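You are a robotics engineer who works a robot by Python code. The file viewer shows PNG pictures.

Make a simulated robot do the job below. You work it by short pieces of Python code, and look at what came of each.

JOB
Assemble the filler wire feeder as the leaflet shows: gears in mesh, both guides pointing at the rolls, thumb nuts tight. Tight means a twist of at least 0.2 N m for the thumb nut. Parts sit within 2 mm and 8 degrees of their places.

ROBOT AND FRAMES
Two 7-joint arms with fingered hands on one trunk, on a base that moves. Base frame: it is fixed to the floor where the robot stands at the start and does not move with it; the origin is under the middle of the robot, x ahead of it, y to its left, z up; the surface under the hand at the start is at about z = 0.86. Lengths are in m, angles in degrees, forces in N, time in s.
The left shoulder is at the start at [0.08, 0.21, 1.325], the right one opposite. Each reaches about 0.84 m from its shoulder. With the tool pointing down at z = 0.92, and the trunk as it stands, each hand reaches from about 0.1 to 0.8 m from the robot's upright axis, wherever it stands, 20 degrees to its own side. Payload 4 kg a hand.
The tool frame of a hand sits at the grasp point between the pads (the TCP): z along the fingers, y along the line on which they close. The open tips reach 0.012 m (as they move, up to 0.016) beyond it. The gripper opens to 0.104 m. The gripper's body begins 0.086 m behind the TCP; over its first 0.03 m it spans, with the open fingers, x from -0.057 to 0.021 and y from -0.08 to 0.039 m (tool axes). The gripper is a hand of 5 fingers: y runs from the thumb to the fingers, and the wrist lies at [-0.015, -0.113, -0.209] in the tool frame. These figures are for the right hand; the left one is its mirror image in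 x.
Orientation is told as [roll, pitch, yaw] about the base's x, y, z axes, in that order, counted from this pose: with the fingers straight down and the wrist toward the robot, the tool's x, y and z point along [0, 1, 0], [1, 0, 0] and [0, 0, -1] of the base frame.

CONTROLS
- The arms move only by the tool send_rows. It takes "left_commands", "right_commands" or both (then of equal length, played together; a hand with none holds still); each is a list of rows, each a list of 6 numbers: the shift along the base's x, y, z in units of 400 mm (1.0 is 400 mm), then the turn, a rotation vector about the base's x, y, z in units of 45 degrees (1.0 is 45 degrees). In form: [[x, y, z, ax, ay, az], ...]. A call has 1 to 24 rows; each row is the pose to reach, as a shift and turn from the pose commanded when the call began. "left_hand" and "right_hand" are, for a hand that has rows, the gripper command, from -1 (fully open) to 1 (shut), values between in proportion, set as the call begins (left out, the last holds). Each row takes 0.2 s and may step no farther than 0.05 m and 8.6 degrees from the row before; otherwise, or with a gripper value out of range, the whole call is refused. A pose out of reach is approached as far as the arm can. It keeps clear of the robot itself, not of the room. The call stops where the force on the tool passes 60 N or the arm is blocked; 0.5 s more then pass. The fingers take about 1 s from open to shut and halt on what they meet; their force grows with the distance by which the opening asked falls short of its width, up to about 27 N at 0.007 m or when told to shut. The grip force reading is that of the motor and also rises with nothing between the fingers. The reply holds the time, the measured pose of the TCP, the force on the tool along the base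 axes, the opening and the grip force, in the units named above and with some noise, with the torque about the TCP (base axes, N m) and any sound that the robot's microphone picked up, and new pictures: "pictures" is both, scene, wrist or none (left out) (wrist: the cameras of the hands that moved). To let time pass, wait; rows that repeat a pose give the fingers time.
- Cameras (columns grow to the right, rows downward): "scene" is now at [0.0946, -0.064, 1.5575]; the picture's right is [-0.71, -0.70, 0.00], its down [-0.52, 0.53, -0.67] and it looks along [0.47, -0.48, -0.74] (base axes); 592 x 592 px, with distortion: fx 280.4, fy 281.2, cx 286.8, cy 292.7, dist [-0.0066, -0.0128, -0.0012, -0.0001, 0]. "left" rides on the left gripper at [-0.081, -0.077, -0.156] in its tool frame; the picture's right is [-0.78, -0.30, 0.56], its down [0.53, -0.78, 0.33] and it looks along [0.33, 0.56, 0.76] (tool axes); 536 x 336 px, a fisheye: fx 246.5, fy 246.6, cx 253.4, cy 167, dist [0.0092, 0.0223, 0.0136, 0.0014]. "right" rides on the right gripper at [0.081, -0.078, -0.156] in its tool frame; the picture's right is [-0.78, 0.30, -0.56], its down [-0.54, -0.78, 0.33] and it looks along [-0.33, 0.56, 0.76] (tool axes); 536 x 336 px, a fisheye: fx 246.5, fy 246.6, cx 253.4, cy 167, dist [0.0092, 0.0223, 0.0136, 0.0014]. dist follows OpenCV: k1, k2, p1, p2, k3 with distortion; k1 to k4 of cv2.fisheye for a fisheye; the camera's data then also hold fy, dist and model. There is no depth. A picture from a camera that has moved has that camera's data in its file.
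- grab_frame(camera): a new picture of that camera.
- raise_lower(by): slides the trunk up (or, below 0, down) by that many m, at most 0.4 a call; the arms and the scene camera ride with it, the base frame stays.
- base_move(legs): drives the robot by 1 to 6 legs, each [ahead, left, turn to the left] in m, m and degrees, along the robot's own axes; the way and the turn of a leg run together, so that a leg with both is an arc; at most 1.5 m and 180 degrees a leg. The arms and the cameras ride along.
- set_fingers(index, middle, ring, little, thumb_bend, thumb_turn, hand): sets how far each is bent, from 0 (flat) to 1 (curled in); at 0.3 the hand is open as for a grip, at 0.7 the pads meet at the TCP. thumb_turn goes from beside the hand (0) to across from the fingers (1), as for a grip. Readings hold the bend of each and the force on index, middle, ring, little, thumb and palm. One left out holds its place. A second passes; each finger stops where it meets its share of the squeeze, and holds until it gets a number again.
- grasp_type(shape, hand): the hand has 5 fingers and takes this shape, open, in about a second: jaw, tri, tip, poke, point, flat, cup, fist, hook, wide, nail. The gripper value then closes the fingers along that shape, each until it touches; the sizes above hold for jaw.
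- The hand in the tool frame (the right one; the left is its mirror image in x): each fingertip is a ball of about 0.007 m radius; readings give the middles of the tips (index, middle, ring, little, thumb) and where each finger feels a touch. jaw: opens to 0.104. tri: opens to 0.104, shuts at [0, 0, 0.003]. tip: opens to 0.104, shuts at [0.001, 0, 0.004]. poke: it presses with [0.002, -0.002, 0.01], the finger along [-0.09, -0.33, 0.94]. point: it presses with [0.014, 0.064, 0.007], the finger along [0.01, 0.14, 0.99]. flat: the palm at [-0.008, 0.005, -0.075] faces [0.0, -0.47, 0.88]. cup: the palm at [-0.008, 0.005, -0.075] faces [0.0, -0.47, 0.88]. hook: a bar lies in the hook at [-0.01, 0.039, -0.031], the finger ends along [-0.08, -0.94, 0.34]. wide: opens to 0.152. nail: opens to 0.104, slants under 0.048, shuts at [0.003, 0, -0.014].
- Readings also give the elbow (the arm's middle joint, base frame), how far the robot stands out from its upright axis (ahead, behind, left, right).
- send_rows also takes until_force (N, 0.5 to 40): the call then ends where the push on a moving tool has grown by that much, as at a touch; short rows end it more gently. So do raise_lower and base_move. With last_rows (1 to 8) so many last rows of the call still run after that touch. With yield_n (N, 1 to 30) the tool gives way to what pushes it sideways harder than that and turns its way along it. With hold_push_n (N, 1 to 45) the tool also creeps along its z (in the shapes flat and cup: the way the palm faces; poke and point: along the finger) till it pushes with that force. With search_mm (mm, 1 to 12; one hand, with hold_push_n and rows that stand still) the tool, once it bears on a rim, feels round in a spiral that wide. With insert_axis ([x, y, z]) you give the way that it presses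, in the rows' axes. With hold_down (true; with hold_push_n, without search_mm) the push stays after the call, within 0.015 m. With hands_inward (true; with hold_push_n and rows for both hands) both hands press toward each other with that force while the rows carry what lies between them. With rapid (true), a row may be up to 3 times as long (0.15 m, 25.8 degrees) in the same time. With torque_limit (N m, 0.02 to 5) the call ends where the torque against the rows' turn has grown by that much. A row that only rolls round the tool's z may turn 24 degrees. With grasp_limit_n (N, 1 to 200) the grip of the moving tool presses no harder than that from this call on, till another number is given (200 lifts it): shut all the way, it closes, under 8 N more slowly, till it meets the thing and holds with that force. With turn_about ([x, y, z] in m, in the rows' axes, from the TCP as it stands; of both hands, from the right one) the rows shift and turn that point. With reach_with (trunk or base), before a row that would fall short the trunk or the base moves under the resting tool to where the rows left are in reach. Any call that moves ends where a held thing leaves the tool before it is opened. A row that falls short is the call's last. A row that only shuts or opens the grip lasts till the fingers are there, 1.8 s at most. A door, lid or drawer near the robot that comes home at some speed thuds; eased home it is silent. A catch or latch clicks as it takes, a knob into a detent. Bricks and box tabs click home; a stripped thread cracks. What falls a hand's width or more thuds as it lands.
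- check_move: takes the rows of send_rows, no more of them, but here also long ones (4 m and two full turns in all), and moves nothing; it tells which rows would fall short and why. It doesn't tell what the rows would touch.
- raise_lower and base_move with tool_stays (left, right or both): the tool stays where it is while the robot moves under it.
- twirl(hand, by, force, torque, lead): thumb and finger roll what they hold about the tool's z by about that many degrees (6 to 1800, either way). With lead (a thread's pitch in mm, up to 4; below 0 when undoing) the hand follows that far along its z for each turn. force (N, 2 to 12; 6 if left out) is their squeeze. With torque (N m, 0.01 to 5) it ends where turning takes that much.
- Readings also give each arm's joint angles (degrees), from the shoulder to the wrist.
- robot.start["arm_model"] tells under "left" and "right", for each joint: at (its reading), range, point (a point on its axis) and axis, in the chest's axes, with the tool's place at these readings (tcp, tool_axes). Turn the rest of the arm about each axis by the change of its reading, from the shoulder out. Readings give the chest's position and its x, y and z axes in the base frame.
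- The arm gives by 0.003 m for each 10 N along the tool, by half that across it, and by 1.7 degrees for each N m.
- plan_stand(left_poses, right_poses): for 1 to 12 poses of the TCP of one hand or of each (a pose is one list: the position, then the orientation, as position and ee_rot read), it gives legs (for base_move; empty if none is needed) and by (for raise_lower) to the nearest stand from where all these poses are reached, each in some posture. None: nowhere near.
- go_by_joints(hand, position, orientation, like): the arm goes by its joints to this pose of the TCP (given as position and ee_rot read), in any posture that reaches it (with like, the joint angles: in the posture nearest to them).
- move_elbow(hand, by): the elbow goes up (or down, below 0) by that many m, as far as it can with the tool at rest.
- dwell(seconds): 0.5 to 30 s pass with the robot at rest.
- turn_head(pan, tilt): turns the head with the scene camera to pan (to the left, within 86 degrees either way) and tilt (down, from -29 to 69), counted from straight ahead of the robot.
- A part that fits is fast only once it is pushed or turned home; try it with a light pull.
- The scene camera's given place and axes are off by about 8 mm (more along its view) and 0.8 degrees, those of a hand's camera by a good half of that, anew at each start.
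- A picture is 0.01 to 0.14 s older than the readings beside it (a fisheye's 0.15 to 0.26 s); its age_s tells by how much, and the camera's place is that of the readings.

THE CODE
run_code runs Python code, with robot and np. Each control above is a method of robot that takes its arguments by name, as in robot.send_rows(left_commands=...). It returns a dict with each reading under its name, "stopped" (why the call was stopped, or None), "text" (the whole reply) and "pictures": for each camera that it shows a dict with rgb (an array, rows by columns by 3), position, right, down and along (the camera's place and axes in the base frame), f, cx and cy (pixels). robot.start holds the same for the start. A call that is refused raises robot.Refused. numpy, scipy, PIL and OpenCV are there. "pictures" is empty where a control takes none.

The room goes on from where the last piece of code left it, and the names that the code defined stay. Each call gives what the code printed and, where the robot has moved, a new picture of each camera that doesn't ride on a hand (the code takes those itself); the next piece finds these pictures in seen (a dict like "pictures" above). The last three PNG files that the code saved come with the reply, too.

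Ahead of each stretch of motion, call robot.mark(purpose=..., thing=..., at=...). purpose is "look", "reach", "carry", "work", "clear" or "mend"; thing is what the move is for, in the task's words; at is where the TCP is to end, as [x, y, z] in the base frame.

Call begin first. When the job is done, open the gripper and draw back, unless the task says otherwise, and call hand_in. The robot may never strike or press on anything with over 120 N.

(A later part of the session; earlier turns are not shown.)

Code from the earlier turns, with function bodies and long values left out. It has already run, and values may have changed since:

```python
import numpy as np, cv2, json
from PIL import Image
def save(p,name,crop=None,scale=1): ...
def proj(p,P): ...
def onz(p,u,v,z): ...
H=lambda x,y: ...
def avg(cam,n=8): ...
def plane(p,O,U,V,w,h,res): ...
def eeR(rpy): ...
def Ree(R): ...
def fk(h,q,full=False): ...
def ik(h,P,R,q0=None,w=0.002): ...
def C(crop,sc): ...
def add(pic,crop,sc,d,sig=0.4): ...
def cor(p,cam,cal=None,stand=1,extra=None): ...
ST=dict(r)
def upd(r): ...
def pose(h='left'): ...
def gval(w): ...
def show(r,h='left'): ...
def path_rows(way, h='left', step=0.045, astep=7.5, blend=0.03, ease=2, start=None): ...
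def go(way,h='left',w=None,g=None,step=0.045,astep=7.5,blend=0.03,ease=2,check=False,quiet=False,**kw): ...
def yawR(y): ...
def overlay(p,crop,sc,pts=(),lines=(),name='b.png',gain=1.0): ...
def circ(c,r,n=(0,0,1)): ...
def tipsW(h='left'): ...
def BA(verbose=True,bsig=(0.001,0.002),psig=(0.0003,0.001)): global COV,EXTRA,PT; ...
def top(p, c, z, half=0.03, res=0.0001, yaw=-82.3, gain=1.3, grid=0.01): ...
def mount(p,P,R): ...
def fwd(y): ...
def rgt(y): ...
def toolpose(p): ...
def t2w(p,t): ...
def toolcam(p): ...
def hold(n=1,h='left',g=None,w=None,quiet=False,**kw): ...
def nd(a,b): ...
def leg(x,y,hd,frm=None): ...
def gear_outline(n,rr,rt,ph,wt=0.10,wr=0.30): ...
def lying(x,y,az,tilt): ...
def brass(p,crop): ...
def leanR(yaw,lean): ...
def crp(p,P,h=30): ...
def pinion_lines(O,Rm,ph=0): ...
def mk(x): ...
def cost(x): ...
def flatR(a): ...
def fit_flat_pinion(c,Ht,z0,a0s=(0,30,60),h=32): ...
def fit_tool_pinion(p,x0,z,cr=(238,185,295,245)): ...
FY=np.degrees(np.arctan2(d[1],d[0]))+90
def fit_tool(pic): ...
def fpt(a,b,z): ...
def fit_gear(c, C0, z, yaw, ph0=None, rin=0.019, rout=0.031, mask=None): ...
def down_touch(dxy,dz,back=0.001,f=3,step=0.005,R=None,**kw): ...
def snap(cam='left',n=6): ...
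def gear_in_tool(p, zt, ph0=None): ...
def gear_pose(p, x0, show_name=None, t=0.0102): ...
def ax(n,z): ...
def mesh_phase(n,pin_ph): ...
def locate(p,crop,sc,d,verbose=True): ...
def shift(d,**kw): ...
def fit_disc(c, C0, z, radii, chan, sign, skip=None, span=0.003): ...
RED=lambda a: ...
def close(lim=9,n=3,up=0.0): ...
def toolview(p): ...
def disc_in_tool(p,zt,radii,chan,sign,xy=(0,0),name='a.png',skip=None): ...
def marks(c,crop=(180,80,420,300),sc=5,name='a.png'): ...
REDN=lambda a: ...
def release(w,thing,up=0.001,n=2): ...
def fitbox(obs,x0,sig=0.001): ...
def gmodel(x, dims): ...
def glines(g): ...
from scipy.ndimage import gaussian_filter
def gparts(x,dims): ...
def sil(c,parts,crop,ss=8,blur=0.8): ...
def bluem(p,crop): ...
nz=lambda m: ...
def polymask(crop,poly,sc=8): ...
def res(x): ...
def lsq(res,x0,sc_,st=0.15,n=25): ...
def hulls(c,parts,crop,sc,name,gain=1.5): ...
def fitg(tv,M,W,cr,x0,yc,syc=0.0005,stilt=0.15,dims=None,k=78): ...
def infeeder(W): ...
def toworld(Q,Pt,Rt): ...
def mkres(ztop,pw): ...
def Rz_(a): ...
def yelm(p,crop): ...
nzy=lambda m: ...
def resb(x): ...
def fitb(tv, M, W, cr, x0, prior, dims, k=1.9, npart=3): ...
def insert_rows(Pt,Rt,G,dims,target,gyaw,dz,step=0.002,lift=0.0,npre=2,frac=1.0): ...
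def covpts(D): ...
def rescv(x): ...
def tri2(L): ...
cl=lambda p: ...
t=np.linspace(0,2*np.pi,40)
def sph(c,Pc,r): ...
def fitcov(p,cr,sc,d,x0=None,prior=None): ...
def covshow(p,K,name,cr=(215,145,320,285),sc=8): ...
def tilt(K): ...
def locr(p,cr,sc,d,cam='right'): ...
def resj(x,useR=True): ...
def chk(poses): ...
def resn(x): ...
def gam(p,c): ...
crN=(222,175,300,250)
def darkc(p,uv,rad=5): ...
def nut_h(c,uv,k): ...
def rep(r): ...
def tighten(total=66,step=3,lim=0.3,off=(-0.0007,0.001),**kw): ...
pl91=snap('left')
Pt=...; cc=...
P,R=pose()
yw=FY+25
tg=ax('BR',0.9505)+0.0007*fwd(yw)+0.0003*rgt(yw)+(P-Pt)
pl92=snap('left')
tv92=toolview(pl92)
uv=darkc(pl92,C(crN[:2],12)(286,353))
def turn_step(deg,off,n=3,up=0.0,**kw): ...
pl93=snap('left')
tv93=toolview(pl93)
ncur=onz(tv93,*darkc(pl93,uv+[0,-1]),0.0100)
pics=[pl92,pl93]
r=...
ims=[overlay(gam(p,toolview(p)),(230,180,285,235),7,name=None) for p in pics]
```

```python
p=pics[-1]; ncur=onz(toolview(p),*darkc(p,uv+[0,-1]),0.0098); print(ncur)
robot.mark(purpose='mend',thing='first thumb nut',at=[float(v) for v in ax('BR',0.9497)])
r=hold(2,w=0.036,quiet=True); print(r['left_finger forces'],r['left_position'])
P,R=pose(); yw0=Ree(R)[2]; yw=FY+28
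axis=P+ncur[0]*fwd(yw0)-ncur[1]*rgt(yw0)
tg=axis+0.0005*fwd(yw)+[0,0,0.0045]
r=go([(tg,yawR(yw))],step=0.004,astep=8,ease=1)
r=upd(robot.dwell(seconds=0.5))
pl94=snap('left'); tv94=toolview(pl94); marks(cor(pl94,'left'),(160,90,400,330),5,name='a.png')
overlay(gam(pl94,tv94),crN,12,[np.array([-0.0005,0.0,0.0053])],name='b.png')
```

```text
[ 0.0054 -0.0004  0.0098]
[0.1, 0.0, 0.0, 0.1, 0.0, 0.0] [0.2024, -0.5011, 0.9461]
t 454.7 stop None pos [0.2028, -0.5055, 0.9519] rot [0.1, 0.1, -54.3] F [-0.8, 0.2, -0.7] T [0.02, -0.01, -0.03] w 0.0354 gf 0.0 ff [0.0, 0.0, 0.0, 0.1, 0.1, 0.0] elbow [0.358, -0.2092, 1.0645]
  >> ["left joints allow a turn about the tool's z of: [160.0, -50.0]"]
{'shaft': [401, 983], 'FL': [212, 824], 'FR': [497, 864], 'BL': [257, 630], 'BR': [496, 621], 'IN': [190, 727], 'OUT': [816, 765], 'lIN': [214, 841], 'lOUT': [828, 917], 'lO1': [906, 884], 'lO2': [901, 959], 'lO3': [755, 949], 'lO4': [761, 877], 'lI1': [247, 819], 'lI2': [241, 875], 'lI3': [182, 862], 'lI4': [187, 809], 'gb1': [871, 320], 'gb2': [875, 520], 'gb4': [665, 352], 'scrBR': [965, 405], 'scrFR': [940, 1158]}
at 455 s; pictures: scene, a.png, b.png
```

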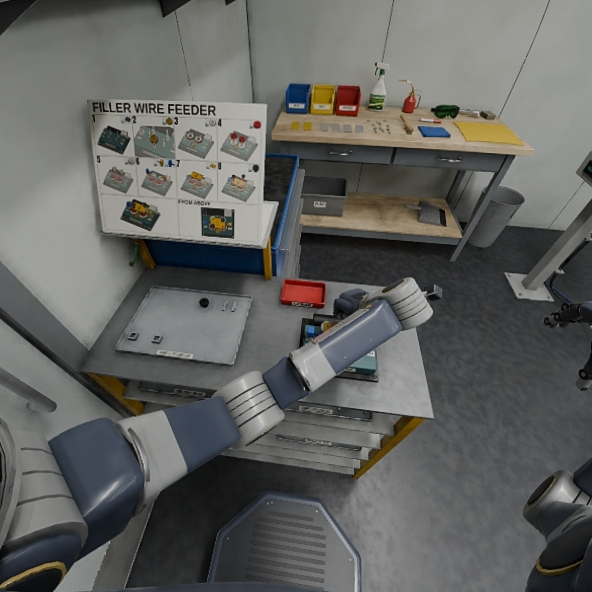

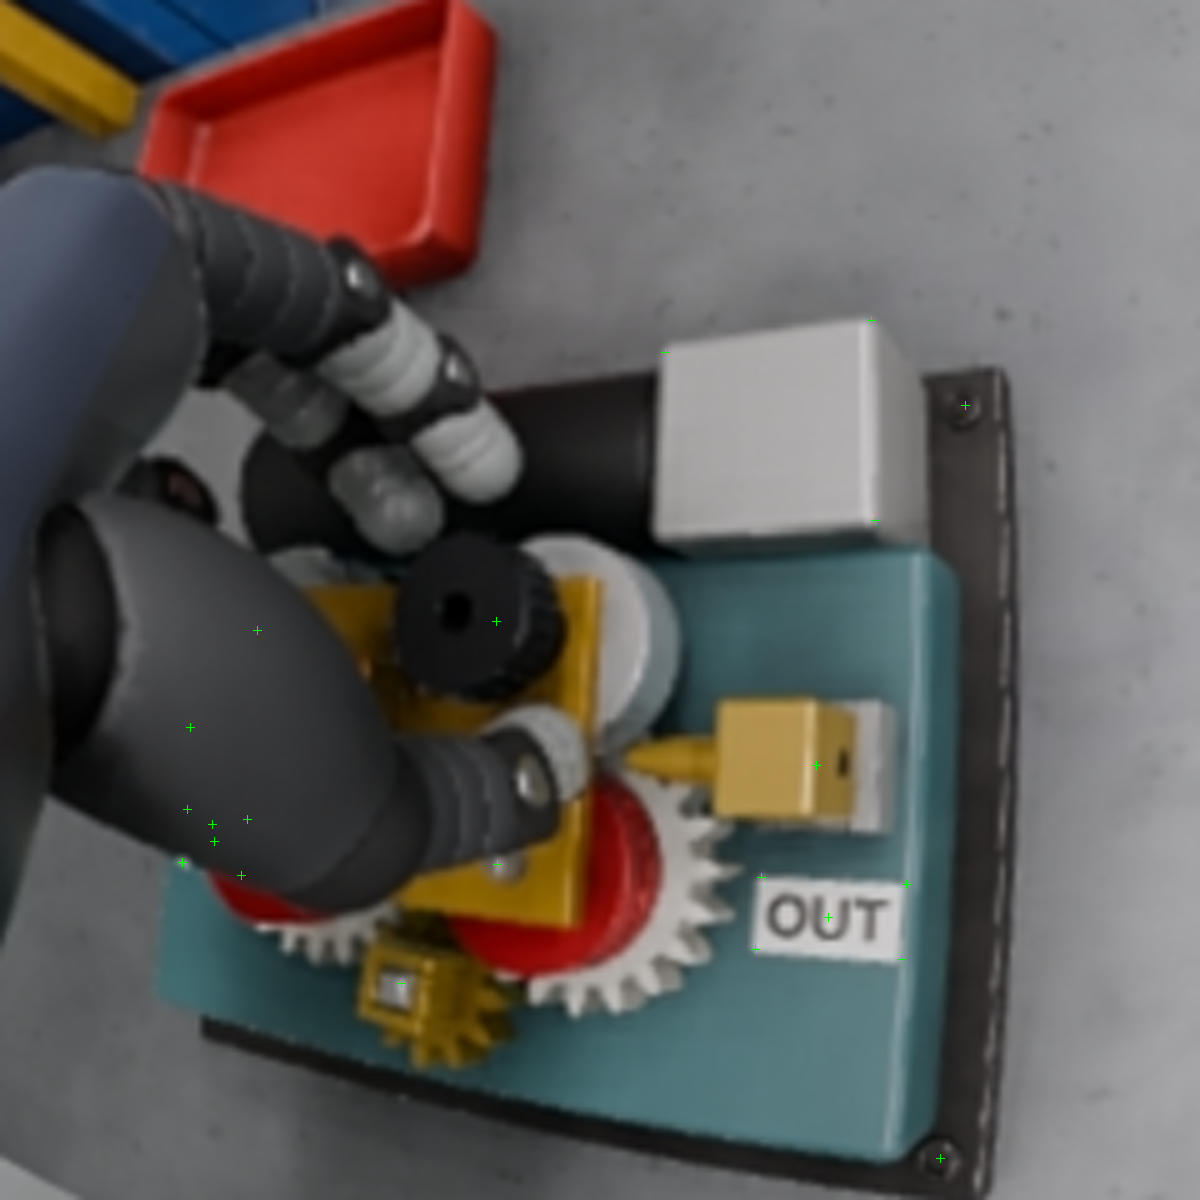

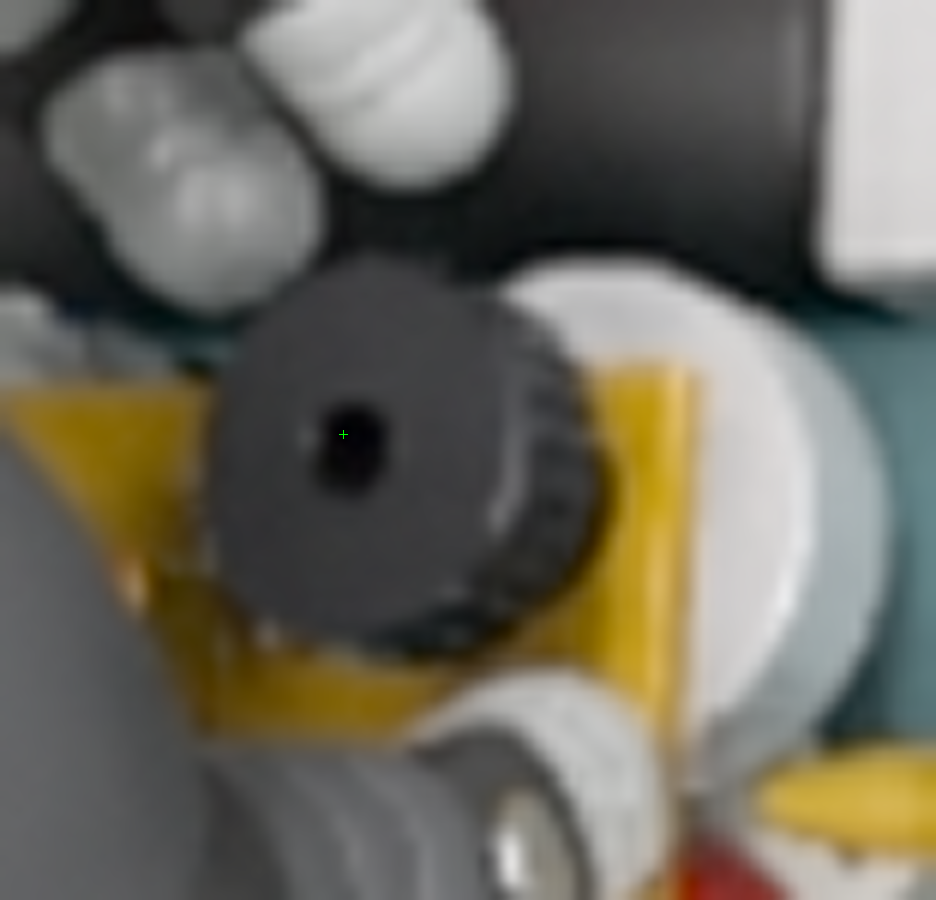

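```python
Pt,Rt,cc=locate(pl94,(160,90),5,{'shaft':(395,990),'lO1':(905,885),'lO2':(899,961),'lO3':(753,951),'lO4':(759,879),'gb1':(872,318),'gb2':(873,520),'gb4':(664,346),'scrBR':(964,407),'scrFR':(939,1160)})
uv=darkc(pl94,C(crN[:2],12)(352,448)); zt=nut_h(cc,uv,'BR'); print(Pt,zt)
nrel=onz(tv94,*uv,0.955-Pt[2]); print(nrel)
yw=Ree(Rt)[2]; d=(nrel[0]+0.0005)*fwd(yw)-(nrel[1]-0.0)*rgt(yw)+[0,0,0.9497-Pt[2]]; print(d)
rows=[[float(v) for v in np.r_[d/0.4,0,0,0]]]*6
r=upd(robot.send_rows(left_commands=rows,left_hand=1,grasp_limit_n=18)); rep(r)
r=upd(robot.dwell(seconds=0.6)); rep(r)
pl95=snap('left'); tv95=toolview(pl95)
uv=darkc(pl95,uv+[-1,-1]); ncur=onz(tv95,*uv,0.0053); print(ncur)
overlay(gam(pl95,tv95),crN,12,[ncur],name='b.png')
```

```text
locate shift [ 0.3 -0.2 -1.5] [-0.04  0.06  0.02] rms 0.37
[ 0.2028 -0.5053  0.9494] (np.float64(0.9547755175132121), array([ 0.08, -0.25]))
[-0.002  -0.0002  0.0056]
[-0.0011  0.0011  0.0003]
['time: 456.9', 'left_position: [0.2012, -0.5046, 0.9514]', 'left_ee_rot: [0.3, 0.3, -54.5]', 'left_contact_force: [0.5, 1.9, -0.9]', 'left_mean force: [-0.35, 1.04, 0.1]', 'left_wrist_torque: [0.02, 0.0, 0.08]', 'left_grip_width: 0.0183', 'left_grip_force: 17.2', 'left_finger forces: [5.9, 7.1, 0.0, 0.0, 14.1, 0.0]', 'left_fingertips: [[-0.0091, 0.0157, 0.0032], [0.0089, 0.016, 0.0029], [0.0256, -0.0072, -0.0605], [0.0363, -0.0081, -0.0674], [-0.0002, -0.017, 0.0031]]', 'left_touch: [[-0.0062, 0.0117, 0.0037], [0.0064, 0.0116, 0.0026], -, -, [0.001, -0.0123, 0.0034]]', "left joints allow a turn about the tool's z of: [160.0, -50.0]"]
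['time: 457.5', 'left_position: [0.2014, -0.5044, 0.9515]', 'left_ee_rot: [0.3, 0.3, -54.5]', 'left_contact_force: [-0.9, 2.3, 0.1]', 'left_mean force: [-0.42, 2.51, 0.07]', 'left_wrist_torque: [0.01, 0.0, 0.07]', 'left_grip_width: 0.0167', 'left_grip_force: 17.6', 'left_finger forces: [8.5, 9.5, 0.0, 0.0, 18.6, 0.0]', 'left_fingertips: [[-0.0091, 0.0157, 0.0032], [0.0082, 0.0143, 0.0033], [0.0254, -0.0061, -0.0637], [0.0377, -0.0061, -0.0697], [-0.0002, -0.017, 0.0031]]', 'left_touch: [[-0.0069, 0.0109, 0.0036], [0.0063, 0.0123, 0.0031], -, -, [0.0019, -0.0128, 0.0025]]']
[-0.0003  0.0002  0.0053]
at 457 s; pictures: scene, b.png
```

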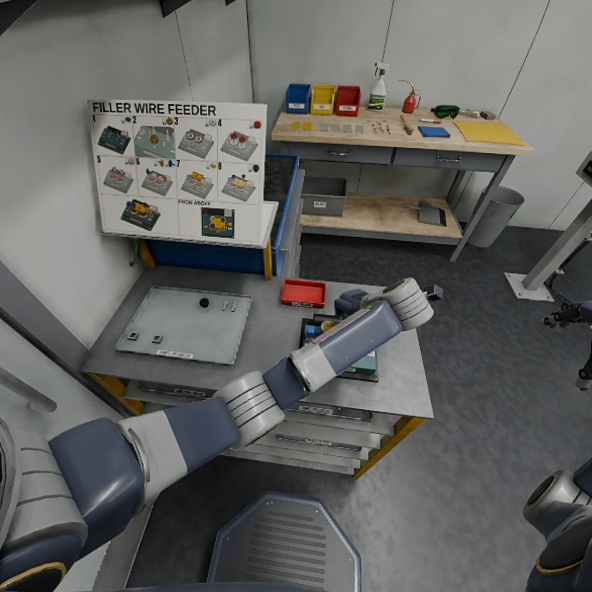

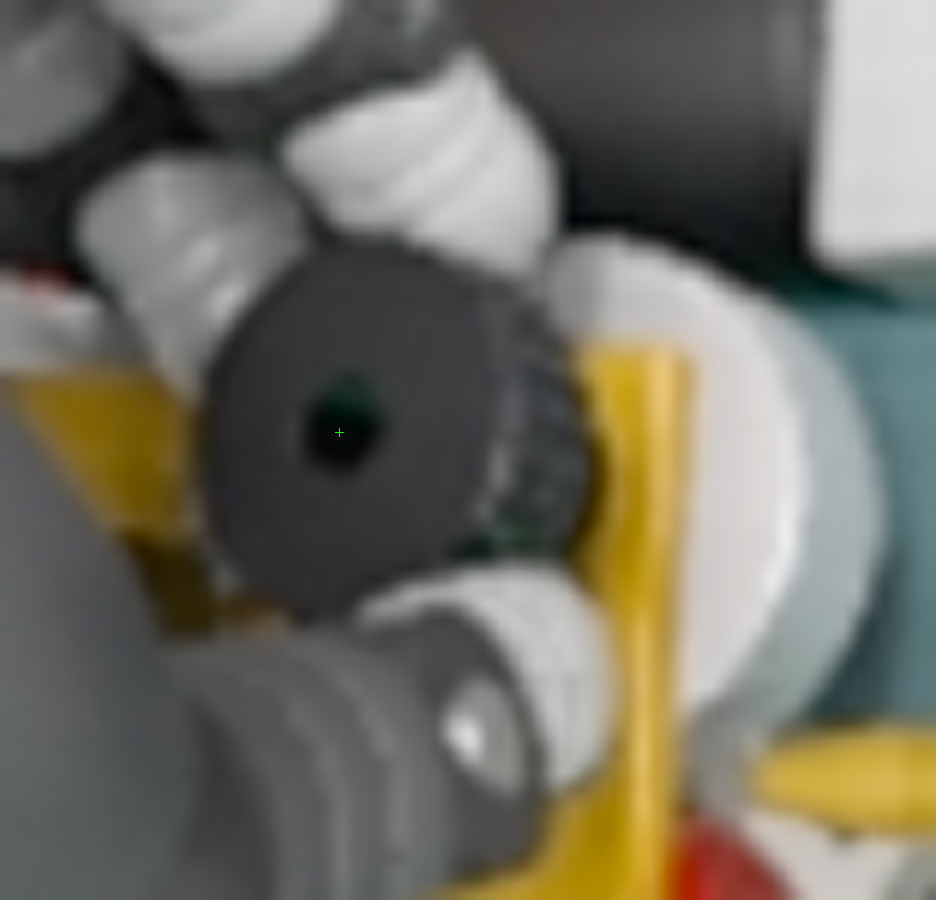

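```python
robot.mark(purpose='work',thing='first thumb nut',at=[float(v) for v in ax('BR',0.950)])
pics=[pl95]
for i in range(4):
    r=turn_step(12 if i==0 else 10,ncur,n=2)
    pics.append(snap('left'))
    if r['left_wrist_torque'][2]>0.28 or abs(r['left_fingertips'][4][0])>0.007 or r['left_grip_width']<0.012: break
Image.fromarray(np.hstack([overlay(gam(p,toolview(p)),(230,180,285,240),6,name=None) for p in pics])).save('b.png')
```

```text
t 458.3 None [0.2013, -0.5048, 0.9515] [0.1, 0.3, -66.1] F [-0.1, 2.6, 0.1] T [0.01, 0.04, 0.02] ff [6.6, 10.4, 0.0, 0.0, 18.1, 0.0] gf 18.1
   tips [[-0.0091, 0.0157, 0.0032], [0.0082, 0.0143, 0.0033], [-0.0032, -0.0175, 0.0026]] touch [[-0.0063, 0.0114, 0.0044], [0.0076, 0.0113, 0.0027], [-0.0007, -0.0132, 0.0026]]
   torque about the nut 0.02
t 459.2 None [0.2014, -0.5045, 0.9518] [-0.1, 0.0, -76.1] F [0.3, 3.2, 0.1] T [0.01, -0.01, 0.14] ff [8.2, 8.9, 0.0, 0.0, 17.8, 0.0] gf 17.7
   tips [[-0.0091, 0.0157, 0.0032], [0.0109, 0.0149, 0.0033], [-0.0008, -0.016, 0.0029]] touch [[-0.006, 0.0113, 0.0041], [0.0067, 0.0107, 0.003], [-0.0013, -0.0121, 0.0024]]
   torque about the nut 0.14
t 459.9 None [0.2016, -0.5048, 0.9511] [0.2, 0.3, -85.5] F [0.9, 3.5, 0.3] T [0.0, -0.02, 0.23] ff [8.8, 9.8, 0.0, 0.1, 19.3, 0.0] gf 18.0
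   tips [[-0.0088, 0.0159, 0.0043], [0.0098, 0.0138, 0.0025], [-0.0008, -0.016, 0.0029]] touch [[-0.0074, 0.0108, 0.0038], [0.0069, 0.0104, 0.0023], [-0.0004, -0.0125, 0.0029]]
   torque about the nut 0.23
t 460.8 None [0.2017, -0.505, 0.9512] [-0.1, -0.1, -95.6] F [2.5, 2.5, 0.3] T [0.02, 0.01, 0.26] ff [8.7, 11.4, 0.0, 0.0, 19.8, 0.0] gf 18.0
   tips [[-0.0088, 0.0159, 0.0043], [0.0093, 0.014, 0.0026], [-0.0017, -0.0172, 0.0032]] touch [[-0.0074, 0.0105, 0.0044], [0.0061, 0.0108, 0.0027], [-0.0003, -0.0127, 0.0034]]
   torque about the nut 0.26
at 461 s; pictures: scene, b.png
```

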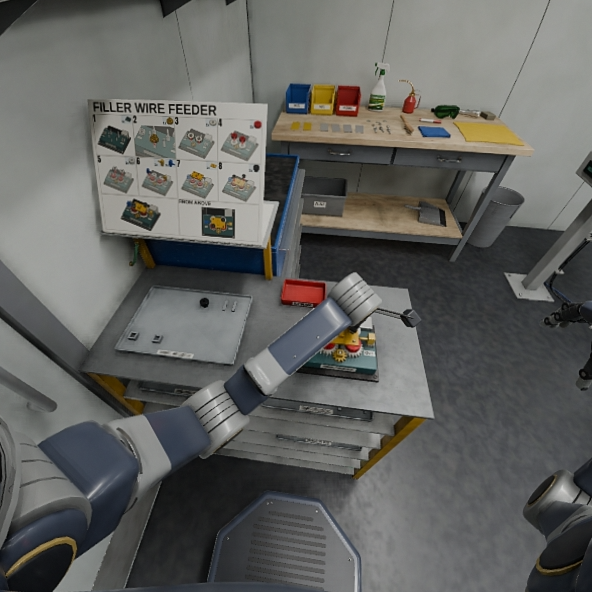

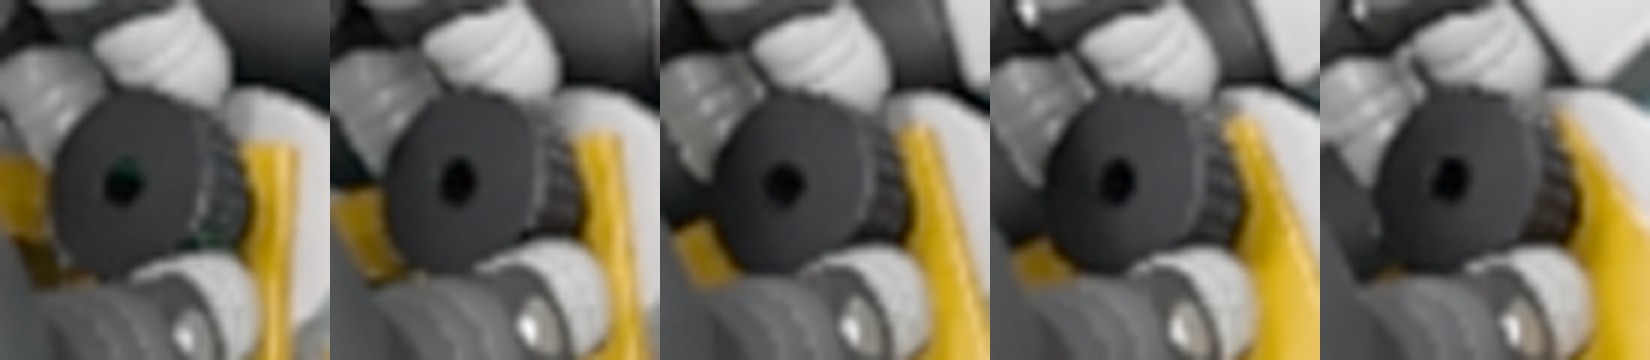

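```python
def meanT(n=6):
    T=[upd(robot.dwell(seconds=0.5))['left_wrist_torque'] for i in range(n)]; T=np.array(T); print('Tz',T[:,2],'mean',T.mean(0).round(3)); return T[:,2].mean()
r=turn_step(11,ncur,n=2)
meanT(4); print(ST['left_finger forces'],ST['left_touch'])
pics.append(snap('left'))
Image.fromarray(np.hstack([overlay(gam(p,toolview(p)),(245,185,285,235),10,name=None) for p in pics[-4:]])).save('b.png')
```

```text
t 461.6 None [0.2048, -0.5089, 0.9493] [0.0, 0.1, -106.8] F [4.3, -2.9, -0.4] T [-0.02, 0.08, 0.0] ff [7.0, 2.0, 0.1, 0.1, 10.3, 0.1] gf 17.9
   tips [[-0.0089, 0.0135, 0.0018], [0.0083, 0.0099, 0.0022], [0.0136, -0.0043, -0.0034]] touch [[-0.008, 0.0094, 0.003], [0.004, 0.0065, 0.0022], [0.0088, -0.0046, -0.0046]]
   torque about the nut 0.002
Tz [-0.03  0.01  0.06  0.01] mean [-0.048  0.112  0.012]
[10.0, 4.9, 0.0, 0.0, 16.2, 0.1] [[-0.0079, 0.0084, 0.0037], [0.0065, 0.0028, 0.0012], None, None, [0.0069, -0.0039, -0.0035]]
at 464 s; pictures: scene, b.png
```

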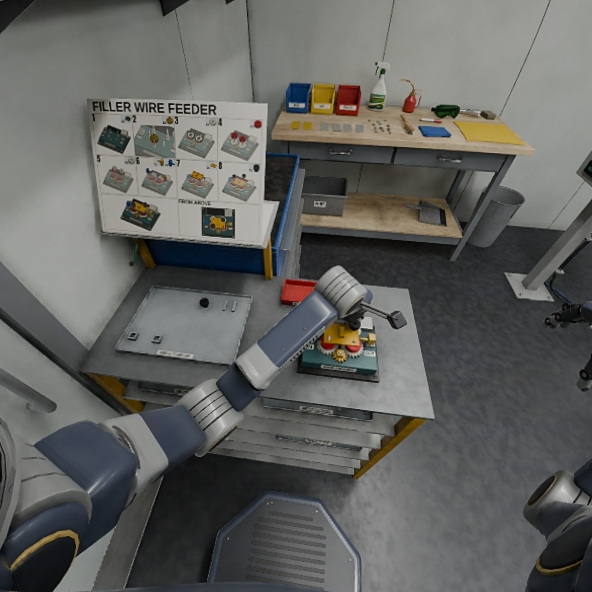

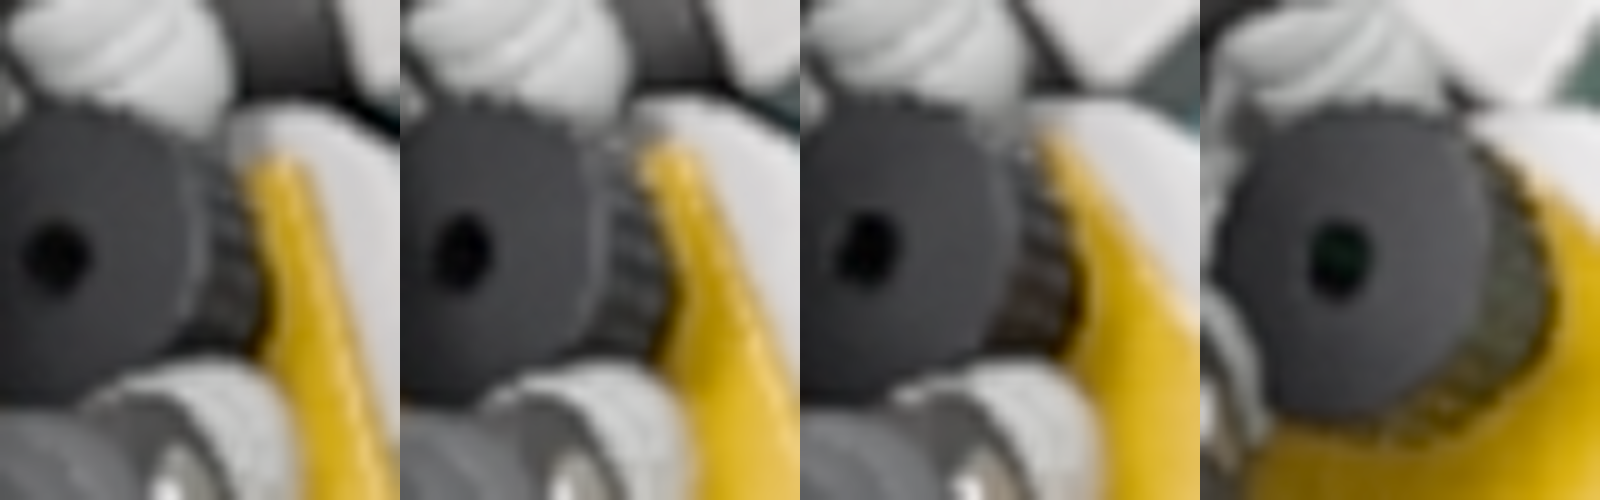

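```python
r=hold(3,w=0.038); print(r['left_fingertips'])
def unwrap(p,zt,R_=0.0127,a0=-190,a1=-80):
    tv=toolview(p); uv=darkc(p,proj(tv,np.array([0,0,zt]))[0],5); uv=darkc(p,uv,5); c0=onz(tv,*uv,zt)
    A=np.radians(np.arange(a0,a1,0.5)); Z=np.linspace(-0.002,-0.009,15)
    W=np.array([[c0+[R_*np.cos(a),R_*np.sin(a),z_] for a in A] for z_ in Z]).reshape(-1,3)
    q=proj(tv,W).reshape(len(Z),len(A),2).astype(np.float32)
    g=np.asarray(p['rgb'],np.float32).mean(2); im=cv2.remap(g,q[...,0],q[...,1],cv2.INTER_CUBIC); return np.degrees(A),im,c0
import matplotlib; matplotlib.use('Agg')
rowsim=[]
for p in pics[:5]:
    A,im,c0=unwrap(p,0.0053); pr_=im.mean(0); pr_=pr_-gaussian_filter(pr_,14); sel=(A>-150)&(A<-92)
    best=max(((abs(np.sum(pr_[sel]*np.hanning(sel.sum())*np.exp(-1j*n*np.radians(A[sel])))),n) for n in range(14,40)))
    ph=[(-np.degrees(np.angle(np.sum(pr_[sel]*np.hanning(sel.sum())*np.exp(-1j*n*(np.radians(A[sel]+120))))))/n)%(360/n) for n in (20,24)]
    print(np.round(best,1),np.round(ph,1),(c0*1000).round(1),Ree(toolpose(p)[1])[2].round(1))
    rowsim.append(cv2.resize(np.clip((im-gaussian_filter(im,(3,14)))*18+128,0,255).astype(np.uint8),None,fx=5,fy=7,interpolation=cv2.INTER_CUBIC))
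Image.fromarray(np.vstack(rowsim)).save('b.png')
```

```text
t 467.1 stop None pos [0.2089, -0.5113, 0.9518] rot [0.1, -0.3, -106.7] F [-1.3, -0.3, 0.7] T [0.05, 0.01, -0.01] w 0.0365 gf 0.1 ff [0.1, 0.0, 0.0, 0.0, 1.7, 0.0] elbow [0.4244, -0.1909, 1.0314]
  >> ['left_mean force: [-0.39, -2.16, 0.62]', 'left_touch: [-, -, -, -, [0.0073, -0.0291, 0.0067]]', 'right_mean force: [-0.07, 0.0, 0.02]', "left joints allow a turn about the tool's z of: [100.0, -100.0]"]
[[-0.0085, 0.0256, 0.0045], [0.0096, 0.0266, 0.0038], [0.0247, -0.0065, -0.0563], [0.036, -0.0081, -0.0612], [0.0009, -0.0251, 0.0033]]
Traceback (most recent call last):
  File "code149", line 8, in <module>
    import matplotlib; matplotlib.use('Agg')
    ^^^^^^^^^^^^^^^^^
ModuleNotFoundError: No module named 'matplotlib'
at 467 s; pictures: scene
```

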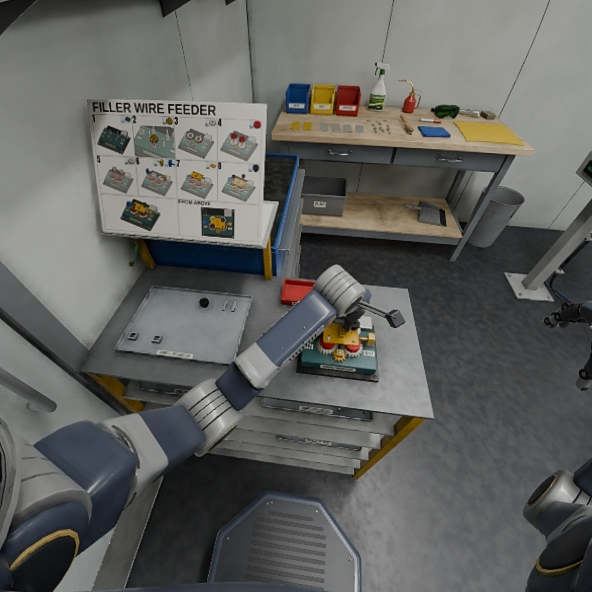

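```python
def ridges(plist,zt,name='b.png'):
    rowsim=[]
    for p in plist:
        A,im,c0=unwrap(p,zt); pr_=im.mean(0); pr_=pr_-gaussian_filter(pr_,14); sel=(A>-160)&(A<-88)
        best=max(((abs(np.sum(pr_[sel]*np.hanning(sel.sum())*np.exp(-1j*n*np.radians(A[sel])))),n) for n in range(16,40)))
        ph=[(-np.degrees(np.angle(np.sum(pr_[sel]*np.hanning(sel.sum())*np.exp(-1j*n*(np.radians(A[sel]+120))))))/n)%(360/n) for n in (20,24,28)]
        print(np.round(best,1),np.round(ph,1),(c0*1000).round(1),Ree(toolpose(p)[1])[2].round(1))
        rowsim.append(cv2.resize(np.clip((im-gaussian_filter(im,(3,14)))*18+128,0,255).astype(np.uint8),None,fx=5,fy=7,interpolation=cv2.INTER_CUBIC))
    Image.fromarray(np.vstack(rowsim)).save(name)
ridges([pl94]+pics[:5],0.0053)
```

```text
[80.7 24. ] [13.6 12.1 10.7] [-1.9 -0.1  5.3] -54.5
[60.5 29. ] [15.7 13.6 12.5] [-0.3  0.2  5.3] -54.4
[151.9  19. ] [6.2 5.6 6.6] [-0.3 -0.6  5.3] -66.1
[122.6  20. ] [3.8 2.2 3.4] [-0.   0.9  5.3] -76.1
[121.2  24. ] [14.1 10.8  8.2] [0.2 0.7 5.3] -85.4
[125.9  21. ] [0.6 0.1 1. ] [-0.  -0.5  5.3] -95.6
at 467 s; pictures: b.png
```

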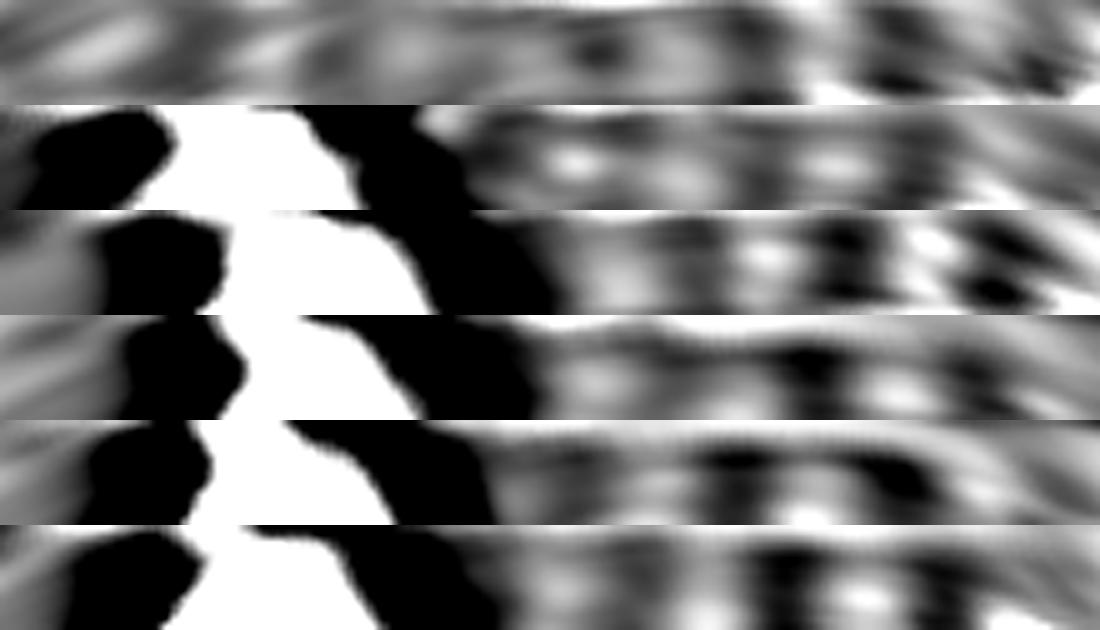

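```python
robot.mark(purpose='work',thing='first thumb nut',at=[float(v) for v in ax('BR',0.950)])
angs=[3,10,18,26,34,42,48,51]
r=upd(robot.send_rows(left_commands=[[0,0,0,0,0,a/45] for a in angs])); show(r)
r=upd(robot.dwell(seconds=0.5))
pl96=snap('left'); tv96=toolview(pl96); marks(cor(pl96,'left'),(160,90,400,330),5,name='a.png')
overlay(gam(pl96,tv96),crN,12,[np.array([-0.0005,0.0,0.0053])],name='b.png')
```

```text
t 469.0 stop None pos [0.2017, -0.5055, 0.9508] rot [-0.1, 0.2, -56.2] F [0.1, 0.8, 0.8] T [-0.02, 0.0, 0.02] w 0.0378 gf 0.1 ff [0.0, 0.0, 0.0, 0.0, 0.0, 0.1] elbow [0.3612, -0.2073, 1.0641]
  >> ["left joints allow a turn about the tool's z of: [150.0, -50.0]"]
{'shaft': [407, 995], 'FL': [214, 841], 'FR': [501, 871], 'BL': [255, 646], 'BR': [494, 631], 'IN': [187, 747], 'OUT': [815, 765], 'lIN': [213, 861], 'lOUT': [831, 916], 'lO1': [907, 881], 'lO2': [905, 955], 'lO3': [759, 951], 'lO4': [763, 879], 'lI1': [247, 837], 'lI2': [242, 893], 'lI3': [182, 883], 'lI4': [186, 830], 'gb1': [856, 325], 'gb2': [866, 522], 'gb4': [653, 362], 'scrBR': [951, 407], 'scrFR': [948, 1153]}
at 470 s; pictures: scene, a.png, b.png
```

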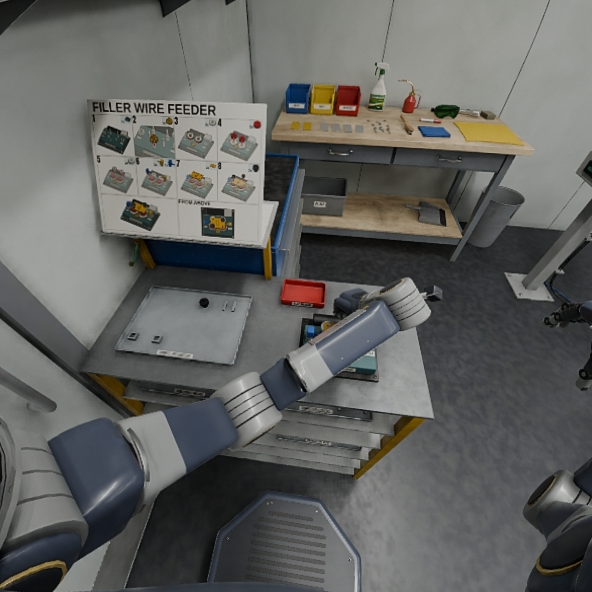

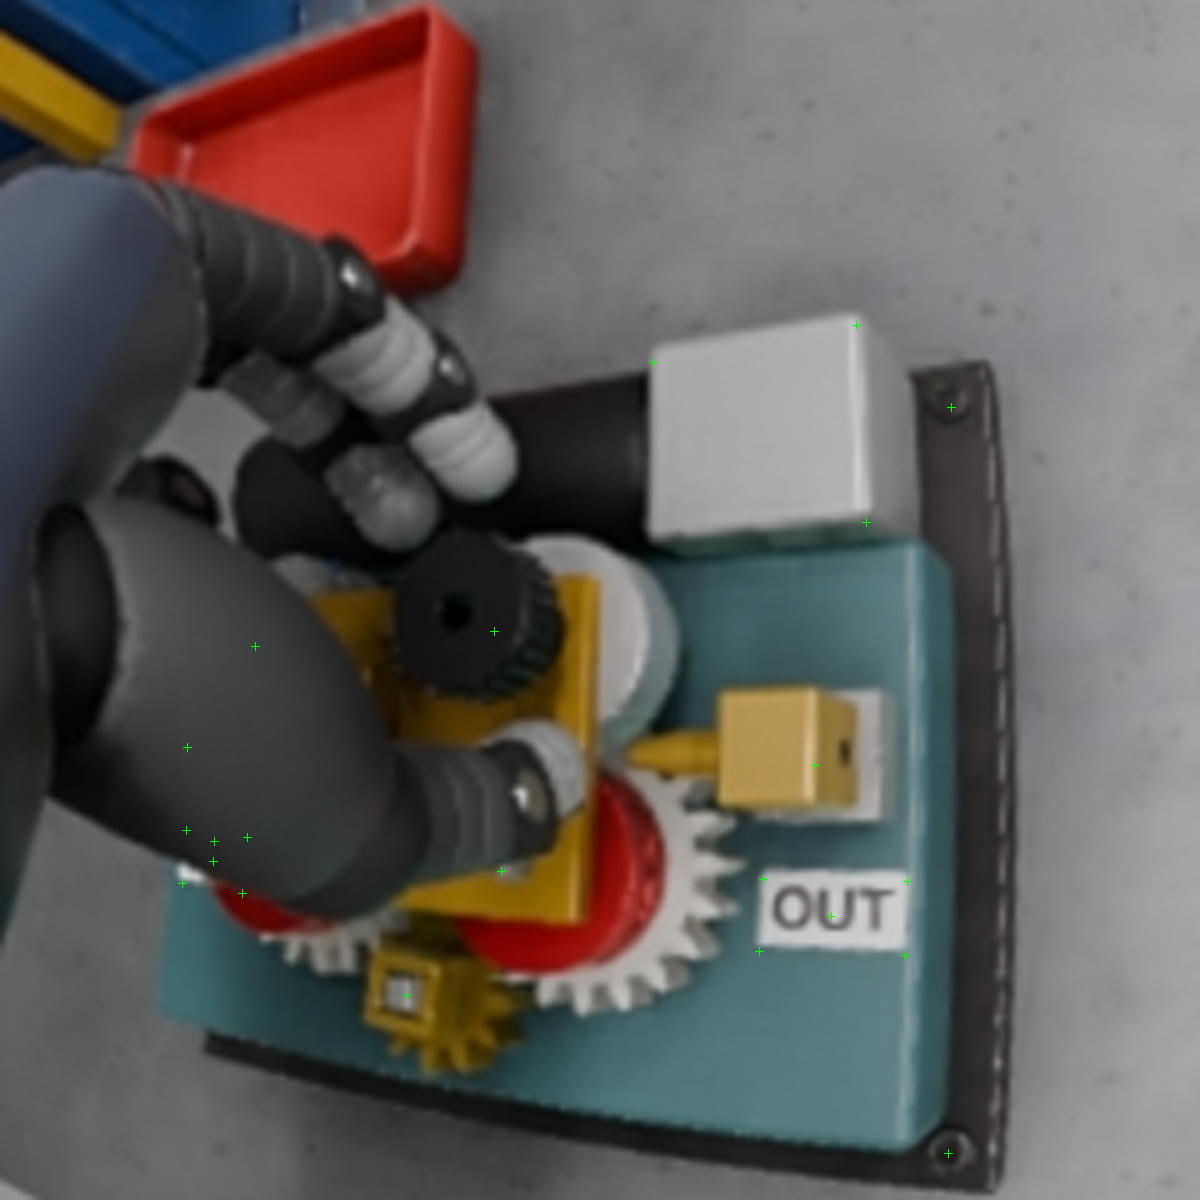

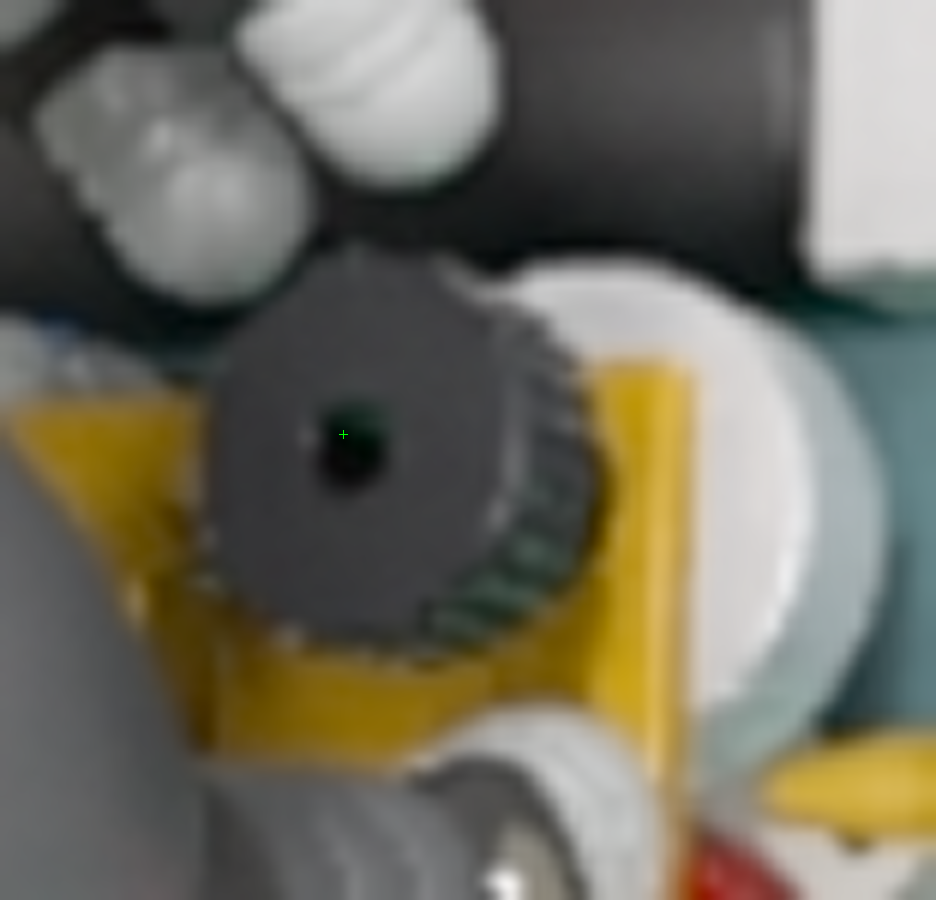

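```python
yw=ST['left_ee_rot'][2]; d=-0.0009*fwd(yw)
r=upd(robot.send_rows(left_commands=[[float(v) for v in np.r_[d/0.4,0,0,0]]]*9,left_hand=1,grasp_limit_n=25)); 
print(r['left_position'],r['left_grip_force'],r['left_finger forces'],r['left_wrist_torque'],r['left_contact_force'],r['left_touch'])
pics=[snap('left')]; ncur=np.array([-0.0005,0.0002,0.0053])
if abs(r['left_fingertips'][4][0])<0.004 and r['left_grip_width']>0.012:
    for i,dg in enumerate((16,9,8,7)):
        r=turn_step(dg,ncur,n=2 if i else 3)
        pics.append(snap('left'))
        if r['left_wrist_torque'][2]>0.29 or abs(r['left_fingertips'][4][0])>0.006 or r['left_grip_width']<0.012: break
    meanT(3)
ridges([pl96]+pics,0.0053)
```

```text
[0.2, -0.5041, 0.952] 25.4 [11.1, 13.0, 0.0, 0.1, 23.1, 0.0] [-0.02, 0.02, -0.07] [-1.5, 2.1, 0.5] [[-0.0065, 0.0112, 0.0033], [0.0067, 0.0117, 0.0045], None, None, [-0.0004, -0.012, 0.0029]]
t 473.2 None [0.2011, -0.5046, 0.9507] [0.0, 0.3, -71.9] F [2.0, 3.2, -0.2] T [-0.01, 0.0, 0.14] ff [11.6, 14.3, 0.0, 0.0, 26.1, 0.0] gf 25.2
   tips [[-0.0086, 0.0163, 0.0031], [0.0089, 0.0138, 0.003], [-0.0039, -0.0153, 0.0026]] touch [[-0.0086, 0.0118, 0.0038], [0.0062, 0.0111, 0.0029], [-0.0032, -0.0112, 0.0027]]
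   torque about the nut 0.141
t 474.1 None [0.2023, -0.504, 0.9506] [-0.1, 0.3, -80.6] F [2.4, 3.2, 0.1] T [0.03, -0.01, 0.3] ff [11.8, 17.5, 0.0, 0.0, 27.5, 0.1] gf 25.2
   tips [[-0.0089, 0.0158, 0.0044], [0.009, 0.013, 0.0036], [-0.0065, -0.0159, 0.0021]] touch [[-0.0072, 0.0116, 0.004], [0.0065, 0.0105, 0.0032], [-0.0039, -0.0122, 0.0034]]
   torque about the nut 0.301
Tz [0.28 0.28 0.31] mean [ 0.02 -0.02  0.29]
[97.1 28. ] [13.8  3.5  2.6] [-1.9  0.   5.3] -56.4
[105.3  21. ] [17.4 14.6  0.6] [ 0.1 -0.1  5.3] -56.6
[163.7  25. ] [ 3.5 14.4 11.1] [ 0.1 -1.4  5.3] -72.0
[232.5  16. ] [11.4  8.   6.2] [ 0.1 -1.4  5.3] -80.6
at 476 s; pictures: scene, b.png
```

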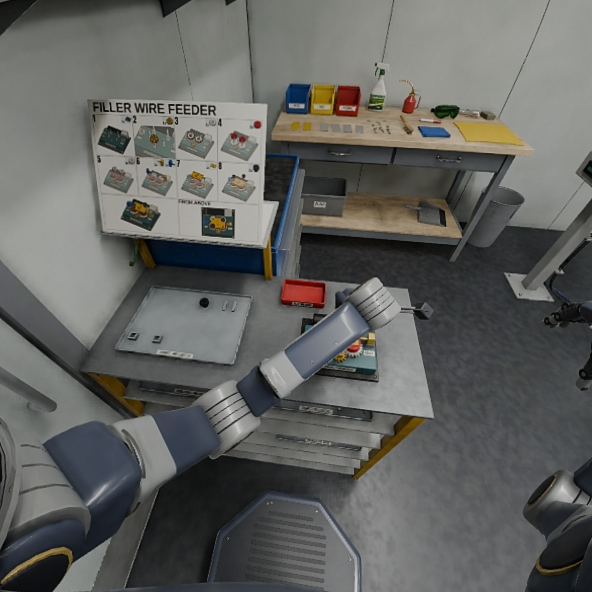

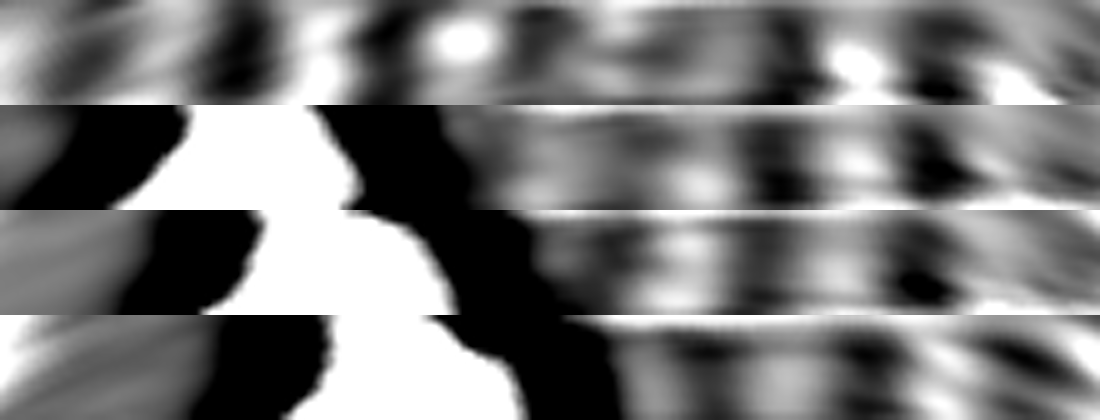

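```python
robot.mark(purpose='clear',thing='first thumb nut',at=[float(v) for v in ax('BR',0.98)])
r=upd(robot.send_rows(left_commands=[[0,0,0,0,0,0]]*2+[[0,0,z_/0.4,0,0,0] for z_ in (0.002,0.012,0.028)],left_hand=gval(0.042),grasp_limit_n=9)); show(r)
P,R=pose(); yw=FY+15
hov=np.r_[PT['nutA'][:2],0.907]
way=[(np.r_[P[:2]+[0.04,0.01],0.992],None),(np.array([0.45,-0.46,0.985]),yawR(yw)),(np.array([0.605,-0.462,0.955]),None),(hov,None)]
go(way,check=True,step=0.04)
robot.mark(purpose='reach',thing='second thumb nut',at=[float(hov[0]),float(hov[1]),0.884])
r=go(way,step=0.04)
r=upd(robot.dwell(seconds=0.5))
s=snap('scene'); save(s,'s.png',(280,290,400,400),7)
pl100=snap('left'); c=cor(pl100,'left'); print(toolpose(pl100)[0],r['left_position'],r['left_fingertips'])
cr=crp(c,PT['nutA'],45); print(cr); overlay(gam(pl100,c),cr,9,[PT['nutA']],[PT['nutA']+0.0125*np.c_[np.cos(t),np.sin(t),0*t]],name='a.png')
pr=snap('right',12); save(pr,'c.png',(0,0,120,130),8)
```

```text
t 478.6 stop None pos [0.2011, -0.5055, 0.9793] rot [-0.3, 0.1, -81.1] F [0.4, -0.5, 0.2] T [0.02, 0.01, -0.02] w 0.043 gf 0.1 ff [0.0, 0.0, 0.1, 0.1, 0.0, 0.0] elbow [0.3905, -0.2029, 1.0488]
  >> ["left joints allow a turn about the tool's z of: [130.0, -80.0]"]
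15 every row is in reach
left fingertips at the last pose, as now bent (base frame): [[0.63, -0.547, 0.904], [0.647, -0.54, 0.903], [0.648, -0.502, 0.962], [0.658, -0.497, 0.969], [0.617, -0.491, 0.904]]
t 482.6 stop None pos [0.628, -0.5181, 0.9063] rot [0.3, -0.1, -67.8] F [-0.6, 0.2, 0.1] T [0.03, 0.0, 0.02] w 0.043 gf 0.1 ff [0.0, 0.1, 0.0, 0.0, 0.0, 0.1] elbow [0.5048, -0.1413, 1.0094]
  >> ["left joints allow a turn about the tool's z of: [100.0, -110.0]"]
[ 0.6268 -0.5166  0.9066] [0.6279, -0.518, 0.9061] [[-0.0082, 0.0282, 0.0036], [0.0098, 0.0279, 0.0044], [0.0246, -0.0072, -0.0547], [0.0352, -0.0076, -0.0625], [-0.0001, -0.0295, 0.0031]]
(221, 168, 311, 258)
at 483 s; pictures: scene, s.png, a.png, c.png
```

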